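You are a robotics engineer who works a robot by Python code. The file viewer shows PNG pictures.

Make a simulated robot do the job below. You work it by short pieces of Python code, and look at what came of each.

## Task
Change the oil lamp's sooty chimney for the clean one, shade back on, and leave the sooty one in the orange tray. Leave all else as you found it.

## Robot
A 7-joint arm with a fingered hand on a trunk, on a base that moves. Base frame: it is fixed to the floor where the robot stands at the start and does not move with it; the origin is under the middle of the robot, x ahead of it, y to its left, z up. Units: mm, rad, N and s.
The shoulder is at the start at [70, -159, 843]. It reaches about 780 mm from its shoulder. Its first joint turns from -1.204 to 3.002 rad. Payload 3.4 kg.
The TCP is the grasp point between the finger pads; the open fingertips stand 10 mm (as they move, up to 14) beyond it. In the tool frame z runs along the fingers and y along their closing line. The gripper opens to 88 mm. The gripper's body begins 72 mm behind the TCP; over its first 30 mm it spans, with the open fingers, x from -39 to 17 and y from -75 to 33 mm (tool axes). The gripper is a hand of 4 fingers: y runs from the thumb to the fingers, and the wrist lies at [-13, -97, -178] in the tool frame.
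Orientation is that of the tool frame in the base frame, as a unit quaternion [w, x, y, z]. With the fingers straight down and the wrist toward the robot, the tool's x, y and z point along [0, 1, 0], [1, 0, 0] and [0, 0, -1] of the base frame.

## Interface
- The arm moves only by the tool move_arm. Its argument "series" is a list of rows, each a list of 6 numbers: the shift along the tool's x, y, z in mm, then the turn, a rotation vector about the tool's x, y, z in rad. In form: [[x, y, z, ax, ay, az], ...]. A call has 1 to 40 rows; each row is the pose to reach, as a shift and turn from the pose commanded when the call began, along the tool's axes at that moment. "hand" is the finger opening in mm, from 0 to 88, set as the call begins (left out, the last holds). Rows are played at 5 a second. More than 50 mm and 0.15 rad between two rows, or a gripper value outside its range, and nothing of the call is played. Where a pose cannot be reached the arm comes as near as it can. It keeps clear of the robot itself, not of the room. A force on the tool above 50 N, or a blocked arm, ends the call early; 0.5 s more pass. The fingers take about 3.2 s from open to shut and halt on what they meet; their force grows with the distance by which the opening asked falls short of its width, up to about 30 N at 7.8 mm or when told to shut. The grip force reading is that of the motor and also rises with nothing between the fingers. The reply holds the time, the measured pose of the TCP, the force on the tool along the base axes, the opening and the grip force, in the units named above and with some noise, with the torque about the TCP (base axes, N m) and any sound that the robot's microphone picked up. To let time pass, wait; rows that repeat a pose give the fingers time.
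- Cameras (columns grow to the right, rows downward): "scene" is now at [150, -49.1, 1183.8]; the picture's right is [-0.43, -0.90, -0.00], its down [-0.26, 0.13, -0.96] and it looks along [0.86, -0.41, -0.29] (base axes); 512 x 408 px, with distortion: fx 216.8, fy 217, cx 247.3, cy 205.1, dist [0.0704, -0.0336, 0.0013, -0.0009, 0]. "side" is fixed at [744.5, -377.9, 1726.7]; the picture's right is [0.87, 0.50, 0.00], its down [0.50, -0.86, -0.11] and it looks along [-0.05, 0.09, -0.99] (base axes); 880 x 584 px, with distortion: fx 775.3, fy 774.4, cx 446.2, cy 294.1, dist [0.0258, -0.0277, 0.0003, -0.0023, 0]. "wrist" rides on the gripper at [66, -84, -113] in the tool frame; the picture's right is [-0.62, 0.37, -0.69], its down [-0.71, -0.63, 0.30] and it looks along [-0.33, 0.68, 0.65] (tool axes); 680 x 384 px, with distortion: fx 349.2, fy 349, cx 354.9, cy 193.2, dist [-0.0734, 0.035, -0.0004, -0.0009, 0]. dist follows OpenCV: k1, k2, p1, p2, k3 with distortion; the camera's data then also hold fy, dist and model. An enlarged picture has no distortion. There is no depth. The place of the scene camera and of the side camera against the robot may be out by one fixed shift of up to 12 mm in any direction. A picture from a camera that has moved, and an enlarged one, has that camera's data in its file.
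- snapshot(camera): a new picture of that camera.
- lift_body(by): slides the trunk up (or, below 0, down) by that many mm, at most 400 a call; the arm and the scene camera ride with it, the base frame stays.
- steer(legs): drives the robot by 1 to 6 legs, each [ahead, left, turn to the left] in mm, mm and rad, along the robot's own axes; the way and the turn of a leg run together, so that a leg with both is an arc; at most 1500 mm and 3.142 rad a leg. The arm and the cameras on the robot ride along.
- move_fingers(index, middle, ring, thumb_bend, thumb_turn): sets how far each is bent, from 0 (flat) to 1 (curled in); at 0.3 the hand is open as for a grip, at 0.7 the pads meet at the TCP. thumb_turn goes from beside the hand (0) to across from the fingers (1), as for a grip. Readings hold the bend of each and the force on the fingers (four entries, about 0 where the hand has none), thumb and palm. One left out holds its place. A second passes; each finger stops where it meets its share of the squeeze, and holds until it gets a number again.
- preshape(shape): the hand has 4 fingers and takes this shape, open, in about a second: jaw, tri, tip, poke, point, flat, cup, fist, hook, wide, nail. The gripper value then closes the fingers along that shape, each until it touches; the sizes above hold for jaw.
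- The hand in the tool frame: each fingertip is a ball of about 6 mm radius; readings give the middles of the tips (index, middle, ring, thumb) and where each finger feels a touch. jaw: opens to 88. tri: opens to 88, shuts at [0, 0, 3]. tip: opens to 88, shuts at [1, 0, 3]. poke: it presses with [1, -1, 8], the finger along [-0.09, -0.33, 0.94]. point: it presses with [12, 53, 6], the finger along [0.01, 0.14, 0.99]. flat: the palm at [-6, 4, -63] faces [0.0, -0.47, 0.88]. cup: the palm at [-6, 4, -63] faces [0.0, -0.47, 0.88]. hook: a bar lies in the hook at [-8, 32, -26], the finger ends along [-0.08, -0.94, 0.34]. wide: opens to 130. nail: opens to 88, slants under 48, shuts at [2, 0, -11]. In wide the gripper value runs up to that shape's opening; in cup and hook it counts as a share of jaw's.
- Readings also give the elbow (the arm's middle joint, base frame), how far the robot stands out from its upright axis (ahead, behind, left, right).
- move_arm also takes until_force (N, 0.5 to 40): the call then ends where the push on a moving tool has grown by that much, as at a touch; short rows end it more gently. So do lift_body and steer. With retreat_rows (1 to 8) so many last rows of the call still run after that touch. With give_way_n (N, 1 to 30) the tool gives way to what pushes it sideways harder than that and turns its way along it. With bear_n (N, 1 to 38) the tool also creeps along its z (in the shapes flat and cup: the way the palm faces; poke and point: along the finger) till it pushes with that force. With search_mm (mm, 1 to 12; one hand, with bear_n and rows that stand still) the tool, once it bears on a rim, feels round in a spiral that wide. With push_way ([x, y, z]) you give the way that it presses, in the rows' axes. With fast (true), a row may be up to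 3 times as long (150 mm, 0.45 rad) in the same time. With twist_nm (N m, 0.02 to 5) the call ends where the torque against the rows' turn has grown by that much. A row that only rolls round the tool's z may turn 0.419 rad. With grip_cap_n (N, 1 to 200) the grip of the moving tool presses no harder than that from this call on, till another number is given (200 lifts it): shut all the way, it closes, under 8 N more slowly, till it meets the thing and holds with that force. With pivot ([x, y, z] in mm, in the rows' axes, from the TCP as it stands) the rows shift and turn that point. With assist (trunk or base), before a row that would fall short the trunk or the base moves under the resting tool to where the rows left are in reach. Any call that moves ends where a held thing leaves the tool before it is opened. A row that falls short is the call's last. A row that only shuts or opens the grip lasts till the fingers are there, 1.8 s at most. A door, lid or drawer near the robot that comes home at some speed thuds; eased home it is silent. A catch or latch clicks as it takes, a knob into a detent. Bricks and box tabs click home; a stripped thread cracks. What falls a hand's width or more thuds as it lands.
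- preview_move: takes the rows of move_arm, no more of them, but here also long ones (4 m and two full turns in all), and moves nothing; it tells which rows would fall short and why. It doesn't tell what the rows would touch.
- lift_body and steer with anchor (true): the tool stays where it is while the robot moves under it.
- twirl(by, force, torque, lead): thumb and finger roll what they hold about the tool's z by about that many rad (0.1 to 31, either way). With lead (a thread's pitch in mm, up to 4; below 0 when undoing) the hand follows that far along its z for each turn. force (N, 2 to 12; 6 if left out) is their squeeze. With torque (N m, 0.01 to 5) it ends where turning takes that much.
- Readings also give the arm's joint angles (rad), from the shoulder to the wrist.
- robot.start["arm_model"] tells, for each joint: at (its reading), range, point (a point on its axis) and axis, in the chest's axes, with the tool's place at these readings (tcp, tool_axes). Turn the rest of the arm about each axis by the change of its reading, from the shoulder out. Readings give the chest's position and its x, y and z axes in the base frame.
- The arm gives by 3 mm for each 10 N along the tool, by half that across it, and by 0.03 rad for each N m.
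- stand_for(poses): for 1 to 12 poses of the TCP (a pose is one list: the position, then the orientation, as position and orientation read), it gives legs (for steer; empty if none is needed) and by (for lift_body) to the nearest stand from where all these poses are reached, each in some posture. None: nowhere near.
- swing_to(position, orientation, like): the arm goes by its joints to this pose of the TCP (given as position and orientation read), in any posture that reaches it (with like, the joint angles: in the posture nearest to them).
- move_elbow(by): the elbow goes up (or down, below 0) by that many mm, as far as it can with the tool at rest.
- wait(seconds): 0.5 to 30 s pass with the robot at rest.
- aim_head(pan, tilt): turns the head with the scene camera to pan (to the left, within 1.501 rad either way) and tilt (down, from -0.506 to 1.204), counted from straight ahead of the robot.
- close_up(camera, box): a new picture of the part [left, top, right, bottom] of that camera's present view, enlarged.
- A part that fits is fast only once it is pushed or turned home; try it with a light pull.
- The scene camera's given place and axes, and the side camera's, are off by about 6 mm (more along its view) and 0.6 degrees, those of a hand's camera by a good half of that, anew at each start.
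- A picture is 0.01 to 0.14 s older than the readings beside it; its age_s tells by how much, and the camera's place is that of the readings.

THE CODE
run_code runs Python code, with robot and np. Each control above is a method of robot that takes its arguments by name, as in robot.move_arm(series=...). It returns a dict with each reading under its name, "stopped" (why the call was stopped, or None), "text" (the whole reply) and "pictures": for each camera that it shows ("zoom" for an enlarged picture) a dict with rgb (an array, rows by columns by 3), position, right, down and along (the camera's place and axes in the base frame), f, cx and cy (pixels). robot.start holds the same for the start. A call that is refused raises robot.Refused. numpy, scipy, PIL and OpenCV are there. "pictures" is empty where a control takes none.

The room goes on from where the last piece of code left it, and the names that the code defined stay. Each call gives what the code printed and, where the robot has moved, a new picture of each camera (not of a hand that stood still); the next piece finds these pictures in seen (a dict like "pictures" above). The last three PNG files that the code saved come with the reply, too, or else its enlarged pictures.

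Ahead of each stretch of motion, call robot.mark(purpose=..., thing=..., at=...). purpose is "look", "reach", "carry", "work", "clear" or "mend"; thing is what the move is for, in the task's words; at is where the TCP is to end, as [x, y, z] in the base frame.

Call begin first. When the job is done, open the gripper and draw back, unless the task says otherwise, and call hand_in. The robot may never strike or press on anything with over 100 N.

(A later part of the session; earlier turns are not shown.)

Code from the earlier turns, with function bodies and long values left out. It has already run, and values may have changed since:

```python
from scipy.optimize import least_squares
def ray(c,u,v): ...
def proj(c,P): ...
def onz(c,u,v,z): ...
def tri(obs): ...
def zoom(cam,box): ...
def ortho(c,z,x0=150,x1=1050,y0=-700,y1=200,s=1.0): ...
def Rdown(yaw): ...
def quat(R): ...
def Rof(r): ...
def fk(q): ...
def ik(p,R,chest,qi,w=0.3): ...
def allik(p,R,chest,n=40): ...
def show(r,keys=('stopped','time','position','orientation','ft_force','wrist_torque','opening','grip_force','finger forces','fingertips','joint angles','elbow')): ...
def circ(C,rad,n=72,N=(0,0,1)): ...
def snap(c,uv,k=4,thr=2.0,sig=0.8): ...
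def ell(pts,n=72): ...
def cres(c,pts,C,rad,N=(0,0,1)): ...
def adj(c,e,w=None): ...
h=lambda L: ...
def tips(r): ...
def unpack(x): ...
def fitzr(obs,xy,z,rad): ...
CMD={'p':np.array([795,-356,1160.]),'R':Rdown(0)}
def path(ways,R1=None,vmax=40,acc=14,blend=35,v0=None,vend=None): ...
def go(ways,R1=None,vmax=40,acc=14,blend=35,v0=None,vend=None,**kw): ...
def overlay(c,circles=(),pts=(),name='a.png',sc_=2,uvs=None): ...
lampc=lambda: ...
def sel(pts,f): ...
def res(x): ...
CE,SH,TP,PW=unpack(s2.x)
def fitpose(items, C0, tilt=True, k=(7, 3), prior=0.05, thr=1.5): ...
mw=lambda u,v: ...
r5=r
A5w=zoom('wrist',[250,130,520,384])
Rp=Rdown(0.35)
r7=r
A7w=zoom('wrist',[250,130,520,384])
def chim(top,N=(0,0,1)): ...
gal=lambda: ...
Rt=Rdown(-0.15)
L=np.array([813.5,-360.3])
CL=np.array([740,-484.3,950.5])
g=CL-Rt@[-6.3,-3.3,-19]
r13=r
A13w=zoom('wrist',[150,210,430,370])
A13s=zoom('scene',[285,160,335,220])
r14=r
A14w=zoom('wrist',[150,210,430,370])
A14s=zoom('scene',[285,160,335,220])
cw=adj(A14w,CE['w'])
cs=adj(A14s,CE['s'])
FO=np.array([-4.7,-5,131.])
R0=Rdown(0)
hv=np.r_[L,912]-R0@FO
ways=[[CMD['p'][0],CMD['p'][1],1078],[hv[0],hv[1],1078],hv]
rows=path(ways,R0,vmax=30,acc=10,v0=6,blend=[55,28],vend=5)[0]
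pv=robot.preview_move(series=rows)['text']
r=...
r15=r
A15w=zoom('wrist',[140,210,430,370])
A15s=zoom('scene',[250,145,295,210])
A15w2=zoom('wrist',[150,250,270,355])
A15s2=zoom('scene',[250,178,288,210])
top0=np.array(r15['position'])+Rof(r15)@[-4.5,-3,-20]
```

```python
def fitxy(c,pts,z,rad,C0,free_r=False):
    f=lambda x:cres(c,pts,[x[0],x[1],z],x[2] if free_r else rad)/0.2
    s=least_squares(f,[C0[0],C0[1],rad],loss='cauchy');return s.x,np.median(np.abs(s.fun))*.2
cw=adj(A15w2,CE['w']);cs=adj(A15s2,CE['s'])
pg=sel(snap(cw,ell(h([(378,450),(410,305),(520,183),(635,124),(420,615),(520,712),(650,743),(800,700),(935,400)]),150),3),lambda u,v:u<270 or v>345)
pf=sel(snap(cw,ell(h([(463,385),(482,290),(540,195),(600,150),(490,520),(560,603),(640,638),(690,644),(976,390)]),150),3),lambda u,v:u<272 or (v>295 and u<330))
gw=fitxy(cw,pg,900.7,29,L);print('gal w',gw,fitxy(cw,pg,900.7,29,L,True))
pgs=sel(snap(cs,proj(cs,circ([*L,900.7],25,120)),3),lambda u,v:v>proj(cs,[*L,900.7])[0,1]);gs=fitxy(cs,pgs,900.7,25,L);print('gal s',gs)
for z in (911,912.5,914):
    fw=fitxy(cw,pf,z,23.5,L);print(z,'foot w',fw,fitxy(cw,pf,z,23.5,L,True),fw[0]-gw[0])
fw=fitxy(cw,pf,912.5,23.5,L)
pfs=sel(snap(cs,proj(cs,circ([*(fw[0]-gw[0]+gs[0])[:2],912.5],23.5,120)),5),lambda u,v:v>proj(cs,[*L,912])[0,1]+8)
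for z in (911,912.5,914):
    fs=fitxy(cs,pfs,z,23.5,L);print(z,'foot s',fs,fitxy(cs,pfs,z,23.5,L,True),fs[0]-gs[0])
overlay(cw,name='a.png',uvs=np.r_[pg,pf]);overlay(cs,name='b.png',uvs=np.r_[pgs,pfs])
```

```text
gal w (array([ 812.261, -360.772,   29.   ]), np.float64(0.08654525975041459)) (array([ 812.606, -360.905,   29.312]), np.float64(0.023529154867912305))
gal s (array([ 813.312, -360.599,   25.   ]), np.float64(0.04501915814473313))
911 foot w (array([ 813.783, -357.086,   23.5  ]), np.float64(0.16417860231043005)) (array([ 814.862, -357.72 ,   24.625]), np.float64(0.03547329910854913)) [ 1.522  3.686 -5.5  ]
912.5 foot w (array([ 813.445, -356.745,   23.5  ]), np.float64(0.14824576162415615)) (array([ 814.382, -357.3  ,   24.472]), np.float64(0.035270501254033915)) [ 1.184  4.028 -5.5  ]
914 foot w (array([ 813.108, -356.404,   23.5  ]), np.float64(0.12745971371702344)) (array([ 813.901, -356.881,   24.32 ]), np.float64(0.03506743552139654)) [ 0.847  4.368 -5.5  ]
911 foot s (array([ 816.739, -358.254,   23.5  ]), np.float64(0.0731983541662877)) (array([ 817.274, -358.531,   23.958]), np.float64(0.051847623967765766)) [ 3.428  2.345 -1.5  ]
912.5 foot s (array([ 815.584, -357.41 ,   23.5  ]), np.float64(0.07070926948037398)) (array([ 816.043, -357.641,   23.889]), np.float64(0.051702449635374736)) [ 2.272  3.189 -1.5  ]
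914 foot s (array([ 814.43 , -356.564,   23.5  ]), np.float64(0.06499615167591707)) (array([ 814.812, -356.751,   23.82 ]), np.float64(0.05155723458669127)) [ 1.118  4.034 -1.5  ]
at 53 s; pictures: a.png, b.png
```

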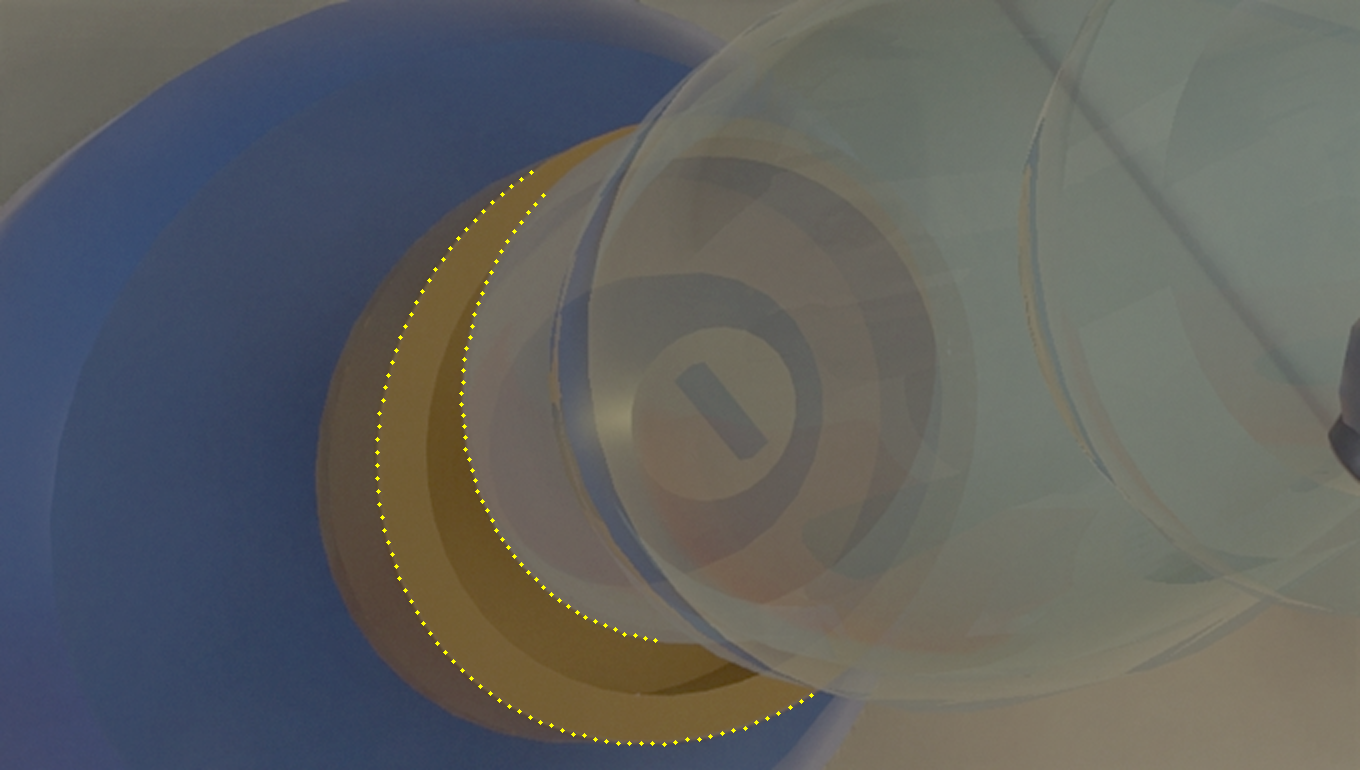

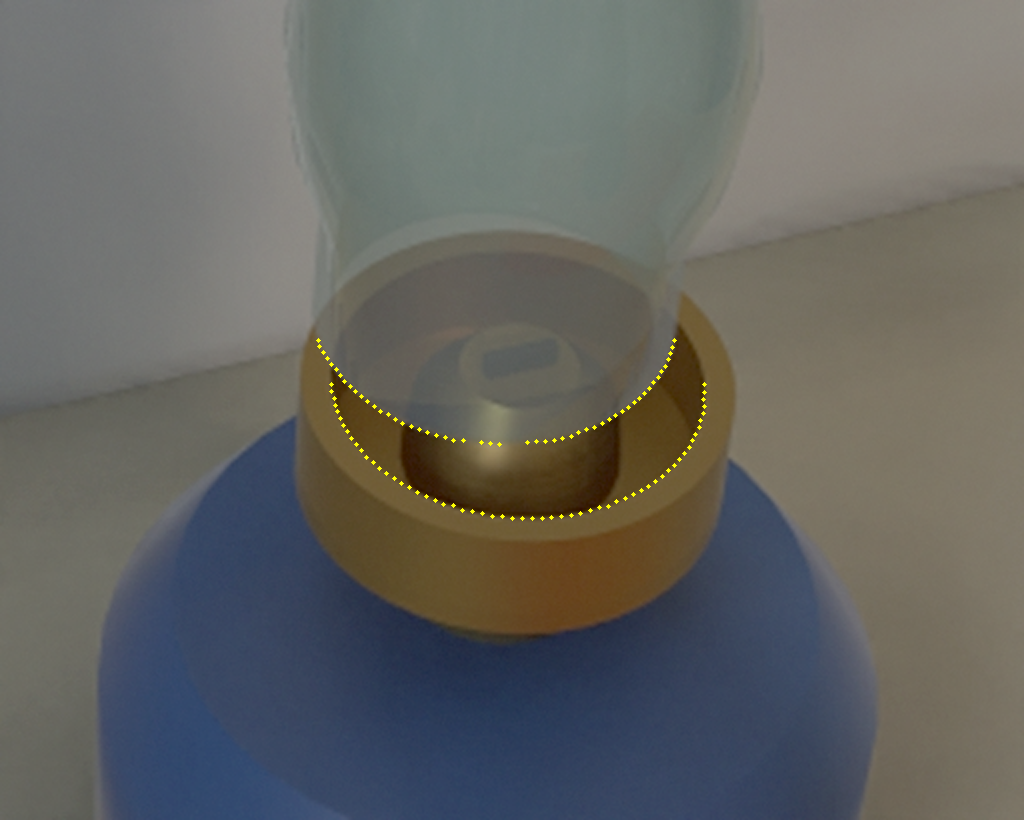

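```python
def rel(d,rv=(0,0,0),n=1,r=None,**kw):
    R=Rof(r);d=np.array(d,float);rv=np.array(rv,float)
    rows=[[float(v) for v in np.r_[R.T@d,R.T@rv]*(i+1)/n] for i in range(n)]
    o=robot.move_arm(series=rows,**kw);CMD['p']=np.array(o['position'],float);CMD['R']=Rof(o);return o
N=np.array([0.013,-0.016,1]);rv=np.cross(N,[0,0,1.])
d=np.array([-1.4,-3.9,-10])-np.cross(rv,[-4.5,-2.5,-129]);print(rv,d)
r=rel(d,rv,3,r15);show(r,('stopped','position','orientation','ft_force','opening','finger forces'));r16=r
def meas(z,off=(0,0)):
    cw=adj(zoom('wrist',[150,245,270,350]),CE['w']);cs=adj(zoom('scene',[250,178,288,210]),CE['s']);out=[]
    for c,nm,rg in ((cw,'a.png',29.2),(cs,'b.png',29.1)):
        o=proj(c,[*L,900.7])[0];up=proj(c,[*L,910.7])[0]-o;up/=np.linalg.norm(up)
        m=(lambda u,v:(np.array([u,v])-o)@up<-40) if c is cw else (lambda u,v:(np.array([u,v])-o)@up<-10)
        G=np.array(L);
        for k in (9,3):
            pg=sel(snap(c,proj(c,circ([*G[:2],900.7],rg,150)),k if c is cw else 3),m);G=fitxy(c,pg,900.7,rg,G)[0]
        F=G[:2]+off
        for k in (7,3):
            pf=sel(snap(c,proj(c,circ([*F[:2],z],24.1,150)),k),m);F=fitxy(c,pf,z,24.2 if c is cw else 23.9,F)[0]
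        print(G[:2],F[:2]-G[:2]);overlay(c,name=nm,uvs=np.r_[pg,pf][::3]);out.append((c,pg,pf))
    return out
M=meas(914+r['position'][2]-r15['position'][2])
```

```text
[-0.016 -0.013  0.   ] [-3.077 -1.836 -9.982]
stopped : None
position : [816.4, -356.3, 1033.8]
orientation : [0.007, 0.709, 0.705, 0.002]
ft_force : [-0.5, 0.7, -0.3]
opening : 25.2
finger forces : [3.8, 3.4, 0.5, 0.1, 7.3, 0.1]
[ 812.929 -360.087] [ 0.087 -0.137]
[ 813.205 -360.692] [-0.056  0.03 ]
at 54 s; pictures: scene, wrist, side, a.png, b.png
```

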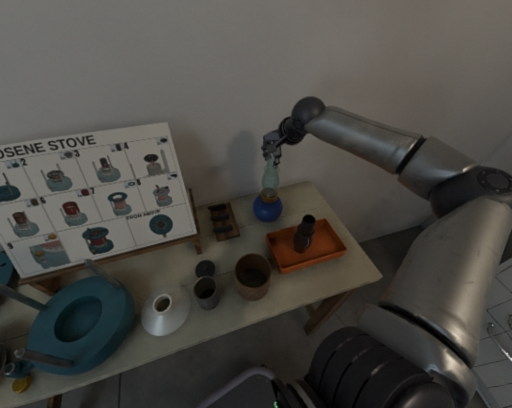

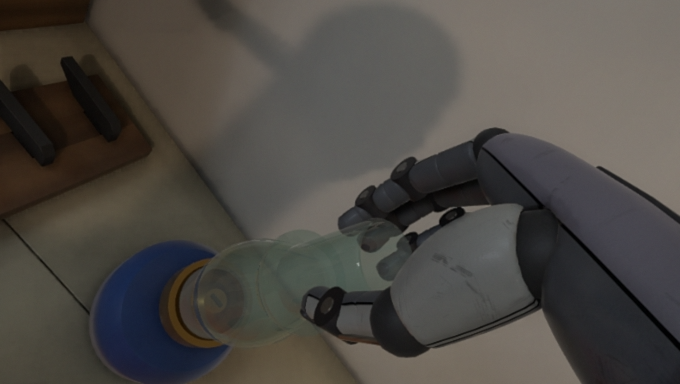

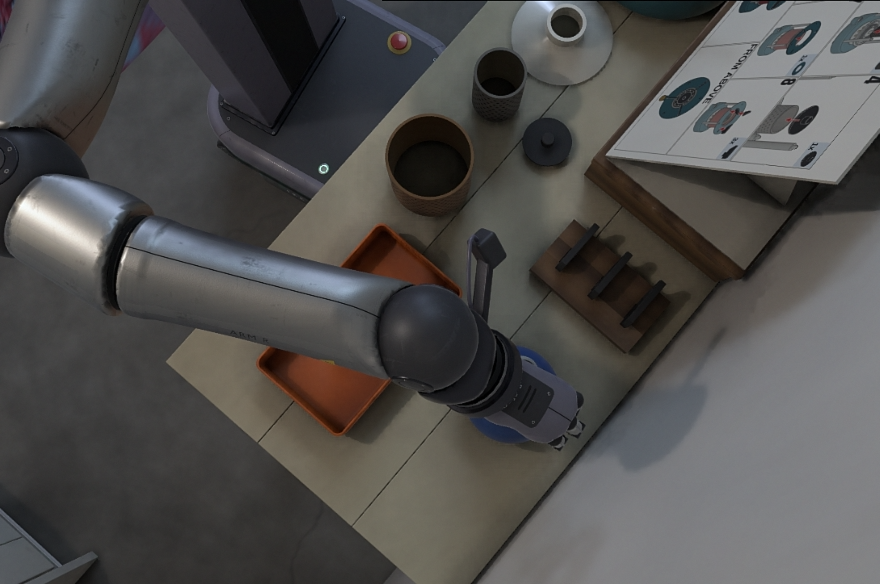

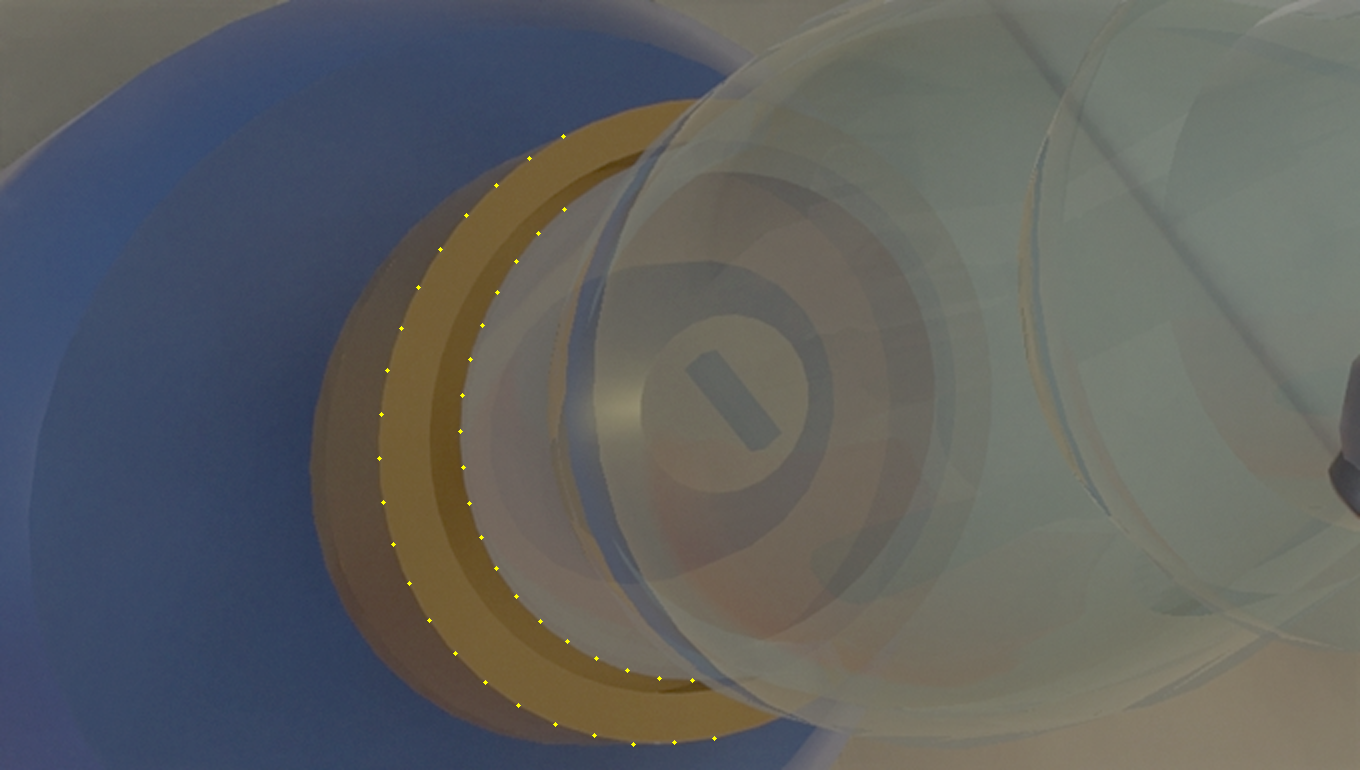

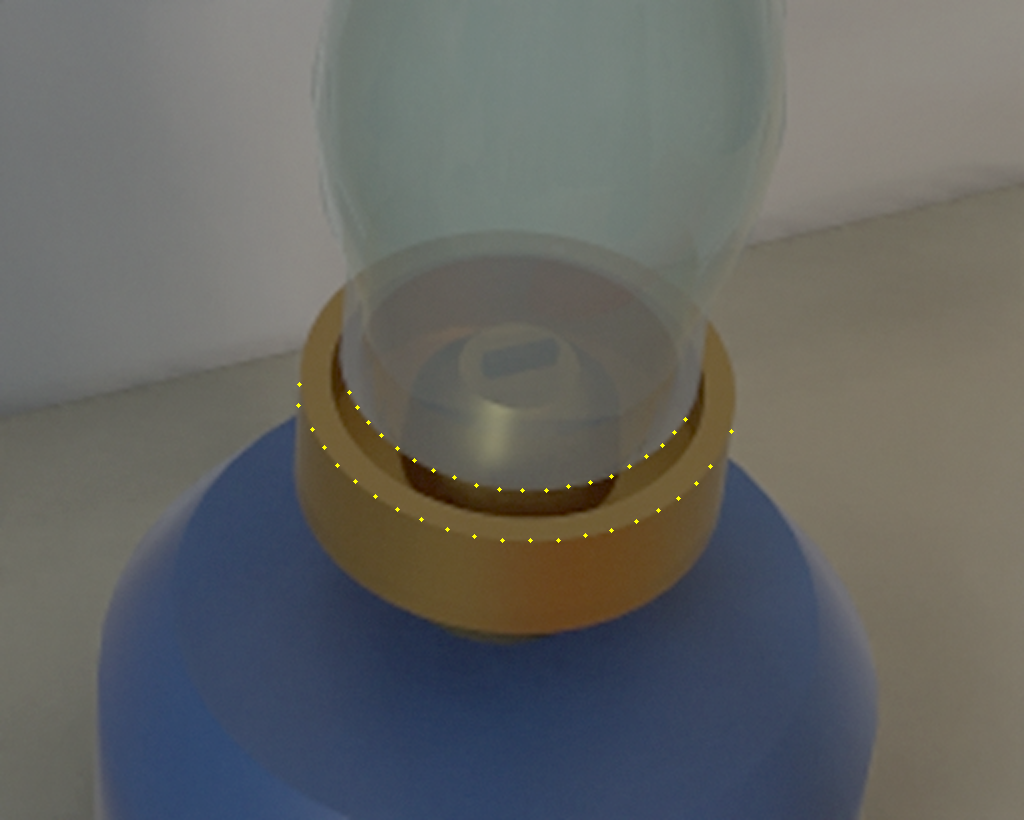

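```python
r=rel([0,0,-23],n=11,r=r16,until_force=3);print(r['text']);r17=r
A17w=zoom('wrist',[140,210,430,370]);A17s=zoom('scene',[250,145,295,210])
overlay(adj(A17w,CE['w']),chim([*L,1037.3])+gal()[:2],name='a.png');overlay(adj(A17s,CE['s']),chim([*L,1037.3])[:2]+gal()[:1],name='b.png')
```

```text
time: 56.9
position: [816.1, -358.1, 1016.0]
orientation: [0.008, 0.71, 0.705, 0.001]
ft_force: [0.0, 0.2, 1.1]
wrist_torque: [0.0, 0.0, -0.02]
opening: 27.4
grip_force: 7.6
shape: jaw
bend: [0.6, 0.58, 0.65, 0.55, 1.0]
finger forces: [3.6, 3.5, 0.8, 0.0, 7.7, 0.0]
fingertips: [[5.2, 16.9, 3.4], [-9.7, 19.1, 2.9], [-24.0, 12.6, 0.3], [-0.6, -22.5, 2.1]]
touch: [[2.8, 14.1, 2.9], [-8.7, 15.0, 2.3], [-20.0, 9.0, -0.3], [-1.4, -18.5, 1.7]]
joint angles: [2.327, 1.25, 0.798, 1.607, -1.576, -0.894, 0.353]
elbow: [425.0, -415.8, 1200.1]
joints allow a turn about the tool's z of: [2.443, -1.571]
trunk travel left (down, up): [-766.0, 74.0]
robot x, y, heading: [264.8, 1.6, 0.006]
stands out: [602.0, 236.0, 225.0, 484.0]
chest position: [263.5, -0.9, 1142.4]
chest axes: [[1.0, 0.0037, -0.0003], [-0.0037, 1.0, 0.0016], [0.0003, -0.0016, 1.0]]
head pan, tilt: [-0.499, 0.852]
stopped in row 11: the force on the tool changed by as much as was asked; the commanded pose now lies on the row's line, as far along as the tool got
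at 57 s; pictures: scene, wrist, side, a.png, b.png
```

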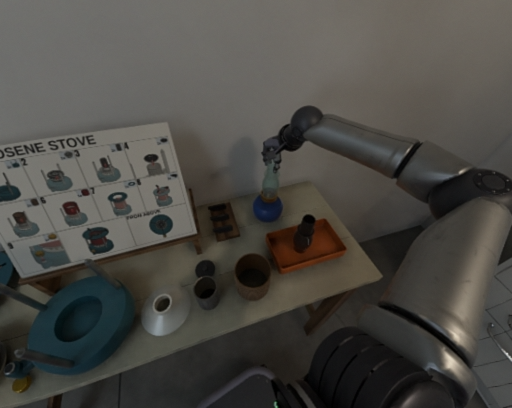

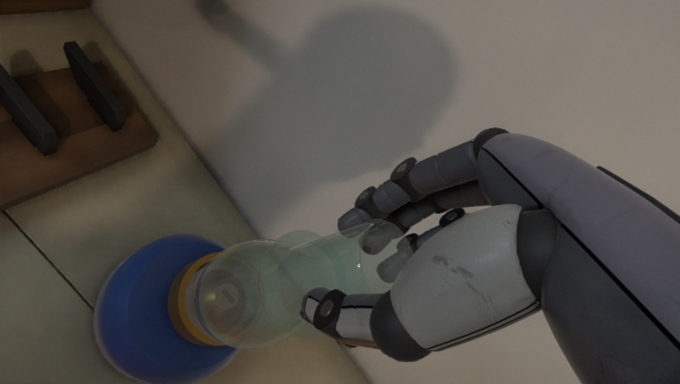

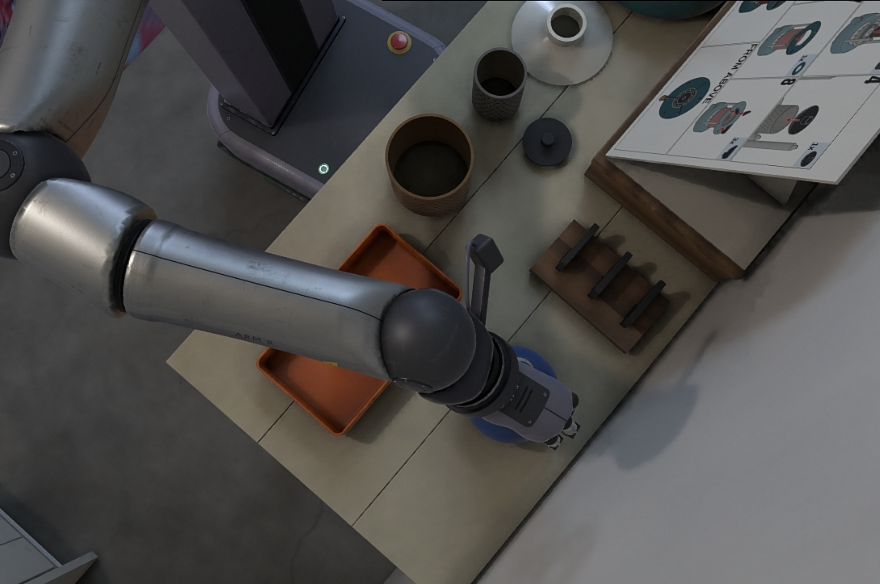

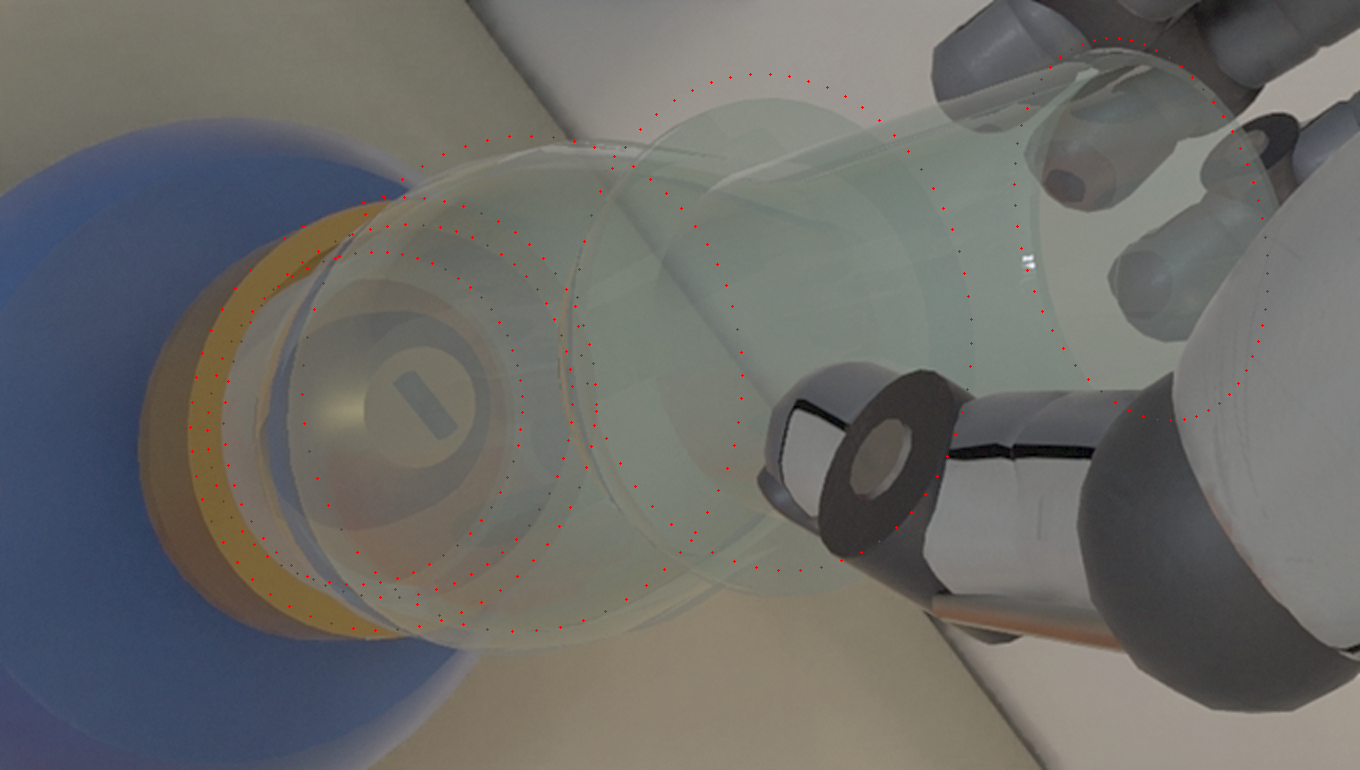

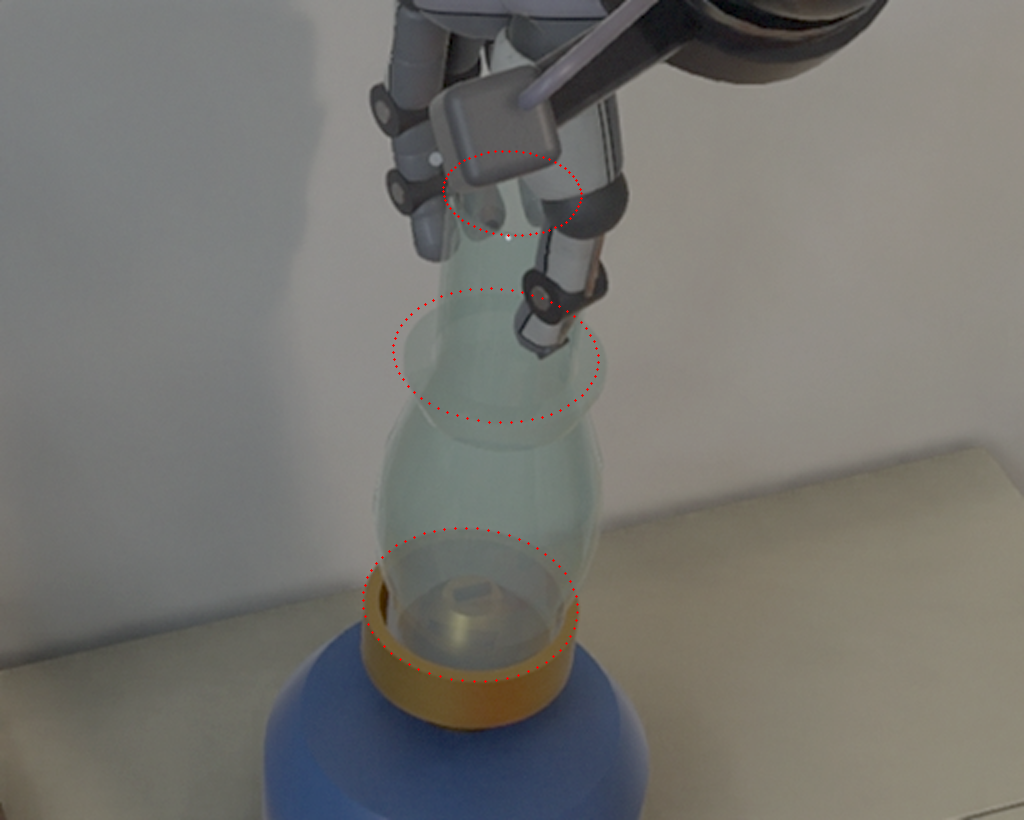

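```python
robot.mark(purpose='clear',thing='clean chimney',at=[float(v) for v in CMD['p']])
r=robot.move_arm(series=[[0]*6],hand=64);show(r,('stopped','position','ft_force','opening','finger forces'));r18=r
CMD['p']=np.array(r['position'],float);CMD['R']=Rof(r)
A18w=zoom('wrist',[140,210,430,370]);A18s=zoom('scene',[250,145,295,210])
g=np.array([653.2,62.3,836.0])
robot.mark(purpose='reach',thing='shade',at=[float(v) for v in g])
ways=[[CMD['p'][0],CMD['p'][1],1095],[700,-180,1070],[g[0],g[1],975],g]
rows=path(ways,Rp,vmax=45,blend=[38,110,75],vend=6)[0];pv=robot.preview_move(series=rows)['text'];print(len(rows),pv)
if r['opening']>55 and pv.startswith('every'):
    r=go(ways,Rp,vmax=45,blend=[38,110,75],vend=6);show(r)
r19=r;A19w=zoom('wrist',[250,130,520,384]);T19=zoom('side',[470,360,570,435])
def shade_in_tool(A,r,init=(-6.6,-1.8,33)):
    cw=adj(A,CE['w'])
    x=fitpose([(cw,0,SH[3],mw),(cw,37.2,19,lambda u,v:v<225 and u<300),(cw,37.2,23.4,lambda u,v:v<200 and u>290)],np.array(r['position'])+Rof(r)@np.array(init),k=(12,6,3),prior=0.01)
    N=np.array([x[0][3],x[0][4],1]);return x,Rof(r).T@(x[0][:3]-r['position']),Rof(r).T@(x[0][:3]+30*N-r['position'])
print(shade_in_tool(A7w,r7));print(shade_in_tool(A19w,r19));print(shade_in_tool(A5w,r5))
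overlay(adj(T19,CE['t']),[([*L,1037.3],17.7),([*L,900.7],29)],name='a.png',sc_=1);overlay(A19w,name='b.png',sc_=1);overlay(adj(A18w,CE['w']),chim([*L,1037.3])[:2]+gal()[:1],name='c.png')
```

```text
stopped : None
position : [816.2, -358.2, 1015.5]
ft_force : [0.4, 0.2, 0.8]
opening : 63.2
finger forces : [0.1, 0.0, 0.0, 0.1, 0.1, 0.0]
20 every row is in reach
fingertips at the last pose, as now bent (base frame): [[686.0, 80.0, 832.0], [690.0, 66.0, 832.0], [696.0, 54.0, 835.0], [616.0, 49.0, 833.0]]
stopped : None
time : 62.6
position : [651.3, 62.0, 835.6]
orientation : [0.002, 0.575, 0.818, -0.003]
ft_force : [0.0, 0.6, 0.8]
wrist_torque : [0.0, -0.02, 0.01]
opening : 63.3
grip_force : 0.0
finger forces : [0.0, 0.1, 0.1, 0.0, 0.0, 0.0]
fingertips : [[5.3, 38.6, 2.4], [-10.2, 36.4, 3.6], [-22.3, 38.1, -0.2], [-0.2, -38.7, 2.7]]
joint angles : [1.847, 0.243, 0.855, 2.168, -2.489, -1.026, 1.995]
elbow : [604.6, -200.2, 1200.5]
((array([653.909,  55.082, 805.769,  -0.001,   0.003]), np.float64(0.057513646140580243), [48, 36, 27]), array([-7.049, -1.656, 30.734]), array([-6.926, -1.82 ,  0.735]))
((array([658.412,  56.191, 798.09 ,  -0.045,  -0.037]), np.float64(0.13028596294732853), [47, 18, 11]), array([-7.622,  4.824, 37.55 ]), array([-8.4  ,  3.104,  7.559]))
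((array([ 813.505, -362.766, 1058.903,   -0.012,    0.019]), np.float64(0.0635004530756464), [49, 36, 30]), array([-7.466, -1.721, 30.907]), array([-6.909, -2.247,  0.91 ]))
at 63 s; pictures: scene, wrist, side, a.png, b.png, c.png
```

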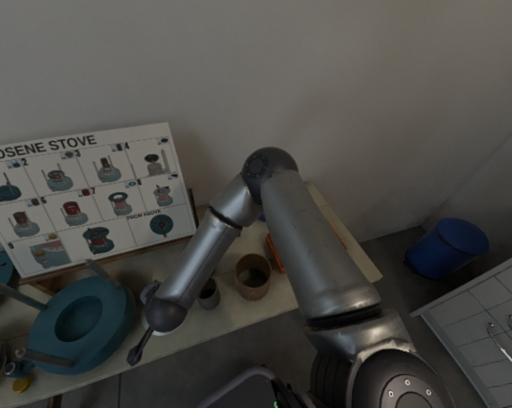

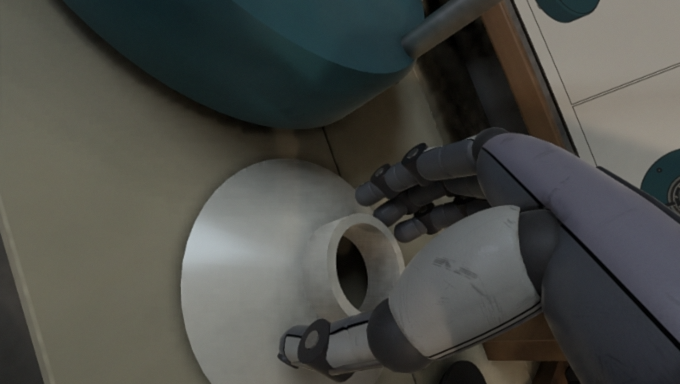

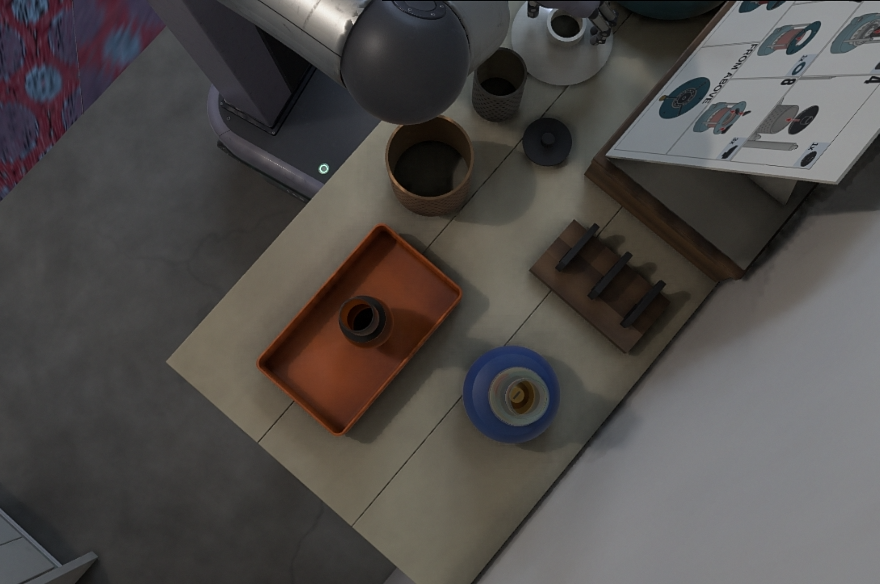

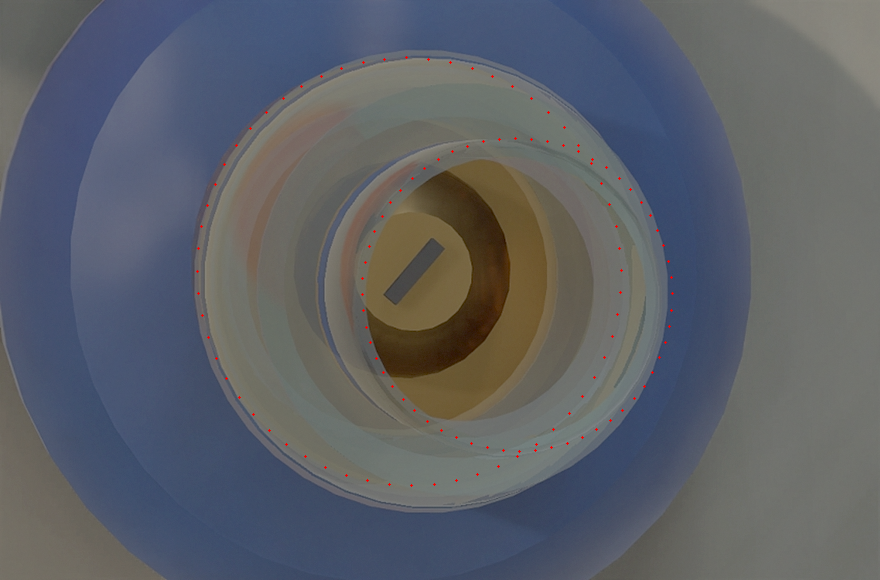

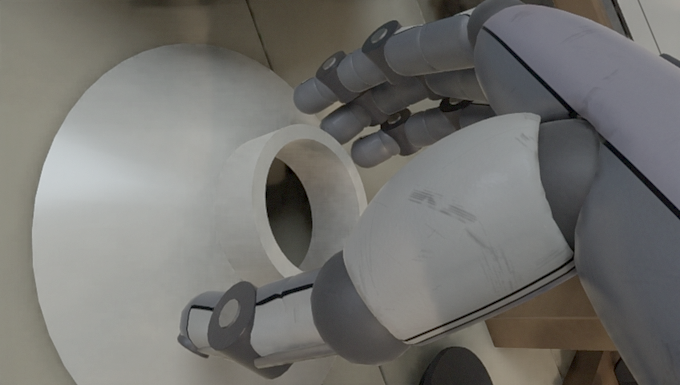

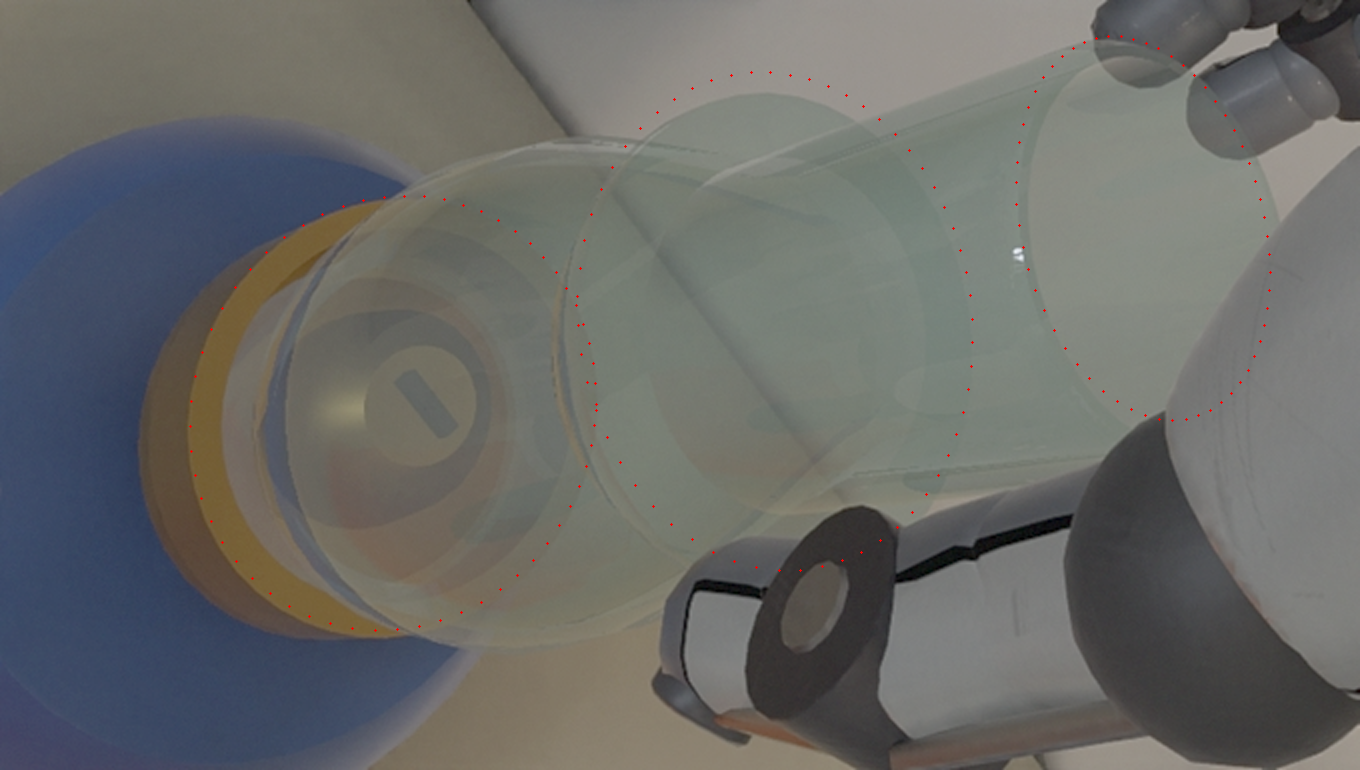

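```python
print(shade_in_tool(A19w,r19,(-7.6,0.6,29.8)))
r=robot.move_arm(series=[[-0.4,1.4,-0.6]],hand=0,grip_cap_n=10);print(r['text']);r20=r
A20w=zoom('wrist',[250,130,520,384]);print(shade_in_tool(A20w,r20,(-7,-1.3,30.5)))
```

```text
((array([654.681,  55.35 , 805.844,  -0.002,   0.003]), np.float64(0.056716416472641216), [47, 32, 34]), array([-7.202,  1.007, 29.803]), array([-7.287,  0.899, -0.197]))
Traceback (most recent call last):
  File "code36", line 3, in <module>
    r=robot.move_arm(series=[[-0.4,1.4,-0.6]],hand=0,grip_cap_n=10);print(r['text']);r20=r
Refused: a row must be a list of 6 entries
at 63 s; pictures: none, as the robot has not moved
```

```python
r=robot.move_arm(series=[[-0.3,1.7,-0.6,0,0,0]],hand=54)
r=robot.move_arm(series=[[0]*6],hand=0,grip_cap_n=10);print(r['text']);r20=r
A20w=zoom('wrist',[250,130,520,384]);print(shade_in_tool(A20w,r20,(-7,-1.3,30.5)))
```

```text
time: 65.6
position: [653.8, 63.1, 835.1]
orientation: [0.002, 0.575, 0.818, -0.002]
ft_force: [0.2, -0.5, 0.3]
mean force: [0.28, -0.04, 0.17]
wrist_torque: [-0.04, -0.03, 0.01]
opening: 36.8
grip_force: 7.1
shape: jaw
bend: [0.56, 0.52, 0.56, 0.53, 1.0]
finger forces: [2.2, 1.9, 2.2, 0.1, 5.7, 0.0]
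fingertips: [[4.9, 21.1, 2.7], [-8.7, 25.7, 3.3], [-23.6, 21.5, 1.8], [1.4, -25.5, 2.9]]
touch: [[2.6, 18.3, 3.3], [-9.0, 20.7, 3.6], [-21.4, 18.0, 0.8], [-0.8, -23.2, 3.0]]
joint angles: [1.847, 0.241, 0.855, 2.161, -2.487, -1.023, 1.991]
elbow: [604.6, -200.2, 1200.5]
joints allow a turn about the tool's z of: [1.745, -2.618]
trunk travel left (down, up): [-766.0, 74.0]
robot x, y, heading: [264.8, 1.6, 0.006]
stands out: [448.0, 236.0, 225.0, 276.0]
chest position: [263.1, -0.7, 1142.1]
chest axes: [[1.0, 0.0037, -0.0007], [-0.0037, 1.0, 0.0006], [0.0007, -0.0006, 1.0]]
head pan, tilt: [-0.499, 0.852]
((array([654.143,  54.879, 806.081,  -0.001,   0.005]), np.float64(0.058465536456386934), [46, 30, 32]), array([-7.69 , -2.432, 29.065]), array([-7.706, -2.445, -0.936]))
at 66 s; pictures: scene, wrist, side, 117_zoom.png
```

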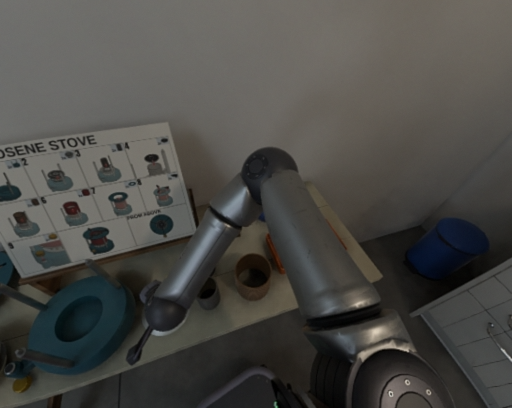

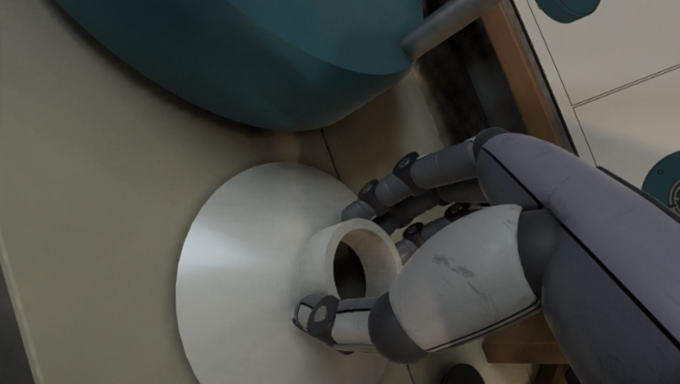

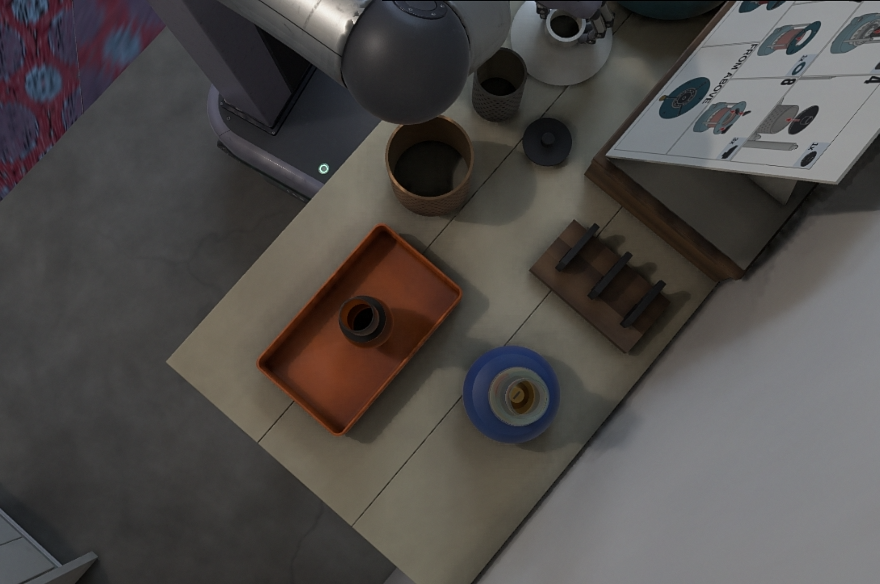

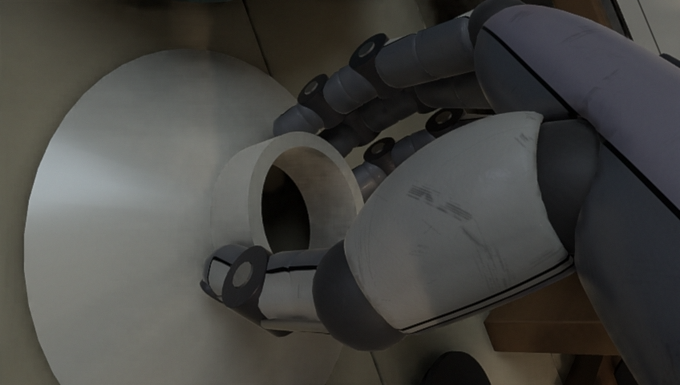

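```python
CMD['p']=np.array(r20['position'],float);CMD['R']=Rof(r20)
CT=np.array([813.0,-361.1]);hv=np.array([CT[0]+2.4,CT[1]+7.7,1058])
robot.mark(purpose='carry',thing='shade',at=[float(hv[0]),float(hv[1]),1000])
ways=[[CMD['p'][0],CMD['p'][1],1005],[695,-180,1098],[hv[0],hv[1],1098],hv]
rows=path(ways,R0,vmax=40,v0=6,blend=[70,110,30],vend=3.5)[0];pv=robot.preview_move(series=rows)['text'];print(len(rows),pv)
if pv.startswith('every'):
    r=go(ways,R0,vmax=40,v0=6,blend=[70,110,30],vend=3.5);print(r['text'])
r21=r
def shade_meas(r):
    Aw=zoom('wrist',[250,130,520,384]);As=zoom('scene',[240,135,305,205]);At=zoom('side',[440,315,620,485]);Ah=zoom('wrist',[305,205,415,310])
    cw=adj(Aw,CE['w']);cs=adj(As,CE['s']);ct=adj(At,CE['t']);ch=adj(Ah,CE['w'])
    a=shade_in_tool(Aw,r,(-7.7,-2.4,29.1));print('wrist only',a)
    x0=a[0][0];os_=proj(cs,x0[:3])[0];ot=proj(ct,x0[:3])[0]
    it=[(cs,0,SH[3],lambda u,v:v>os_[1]-35),(ct,0,SH[3],lambda u,v:abs((u-ot[0])*0.5-(v-ot[1])*0.87)>185)]
    b=fitpose(it,x0);print('scene+side',b)
    c=fitpose(it+[(cw,0,SH[3],mw),(cw,37.2,19,lambda u,v:v<225 and u<300),(cw,37.2,23.4,lambda u,v:v<200 and u>290)],x0);print('all',c)
    for x in (x0,b[0],c[0]): print('hole bottom',x[:3]+18*np.array([x[3],x[4],1]))
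    x=x0;N=np.array([x[3],x[4],1])
    overlay(ch,[([*CT,1037.5],16),([*CT,1036],18),(x[:3]+18*N,19,N)],name='a.png');overlay(ct,[(x[:3],SH[3],N)],name='b.png',sc_=1);overlay(cs,[(x[:3],SH[3],N),([*CT,937],30)],name='c.png')
    return x0,b[0],c[0]
SM=shade_meas(r21)
```

```text
26 every row is in reach
fingertips at the last pose, as now bent (base frame): [[840.0, -348.0, 1054.0], [844.0, -362.0, 1054.0], [840.0, -376.0, 1056.0], [791.0, -353.0, 1054.0]]
time: 71.2
position: [818.4, -355.3, 1057.5]
orientation: [-0.003, 0.705, 0.709, 0.002]
ft_force: [0.6, -0.4, -0.8]
wrist_torque: [0.02, 0.02, 0.02]
opening: 33.9
grip_force: 9.9
shape: jaw
bend: [0.57, 0.52, 0.56, 0.53, 1.0]
finger forces: [3.9, 3.9, 1.6, 0.0, 8.7, 0.0]
fingertips: [[4.3, 20.3, 4.1], [-9.5, 25.1, 4.0], [-22.5, 22.0, 0.1], [0.1, -27.2, 3.0]]
touch: [[2.8, 17.2, 3.7], [-9.8, 20.8, 4.8], [-21.2, 17.6, 0.0], [-2.4, -23.5, 3.1]]
joint angles: [2.36, 1.211, 0.86, 1.546, -1.489, -0.995, 0.291]
elbow: [432.9, -410.7, 1213.3]
joints allow a turn about the tool's z of: [2.443, -1.396]
trunk travel left (down, up): [-766.0, 74.0]
robot x, y, heading: [264.8, 1.6, 0.006]
stands out: [608.0, 236.0, 225.0, 480.0]
chest position: [264.3, -1.9, 1143.3]
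chest axes: [[1.0, 0.0037, -0.0006], [-0.0037, 1.0, 0.0018], [0.0006, -0.0018, 1.0]]
head pan, tilt: [-0.499, 0.852]
wrist only ((array([ 815.093, -364.392, 1027.554,   -0.001,    0.02 ]), np.float64(0.05288703390503033), [45, 26, 31]), array([-9.285, -3.317, 29.886]), array([-8.483, -3.39 , -0.109]))
scene+side (array([ 815.61 , -363.821, 1027.113,   -0.004,    0.013]), np.float64(0.11531319407123759), [73, 54])
all (array([ 815.453, -364.009, 1027.005,   -0.001,    0.01 ]), np.float64(0.18253085200892255), [73, 54, 45, 26, 31])
hole bottom [ 815.072 -364.039 1045.554]
hole bottom [ 815.541 -363.583 1045.113]
hole bottom [ 815.436 -363.832 1045.005]
at 71 s; pictures: scene, wrist, side, a.png, b.png, c.png
```

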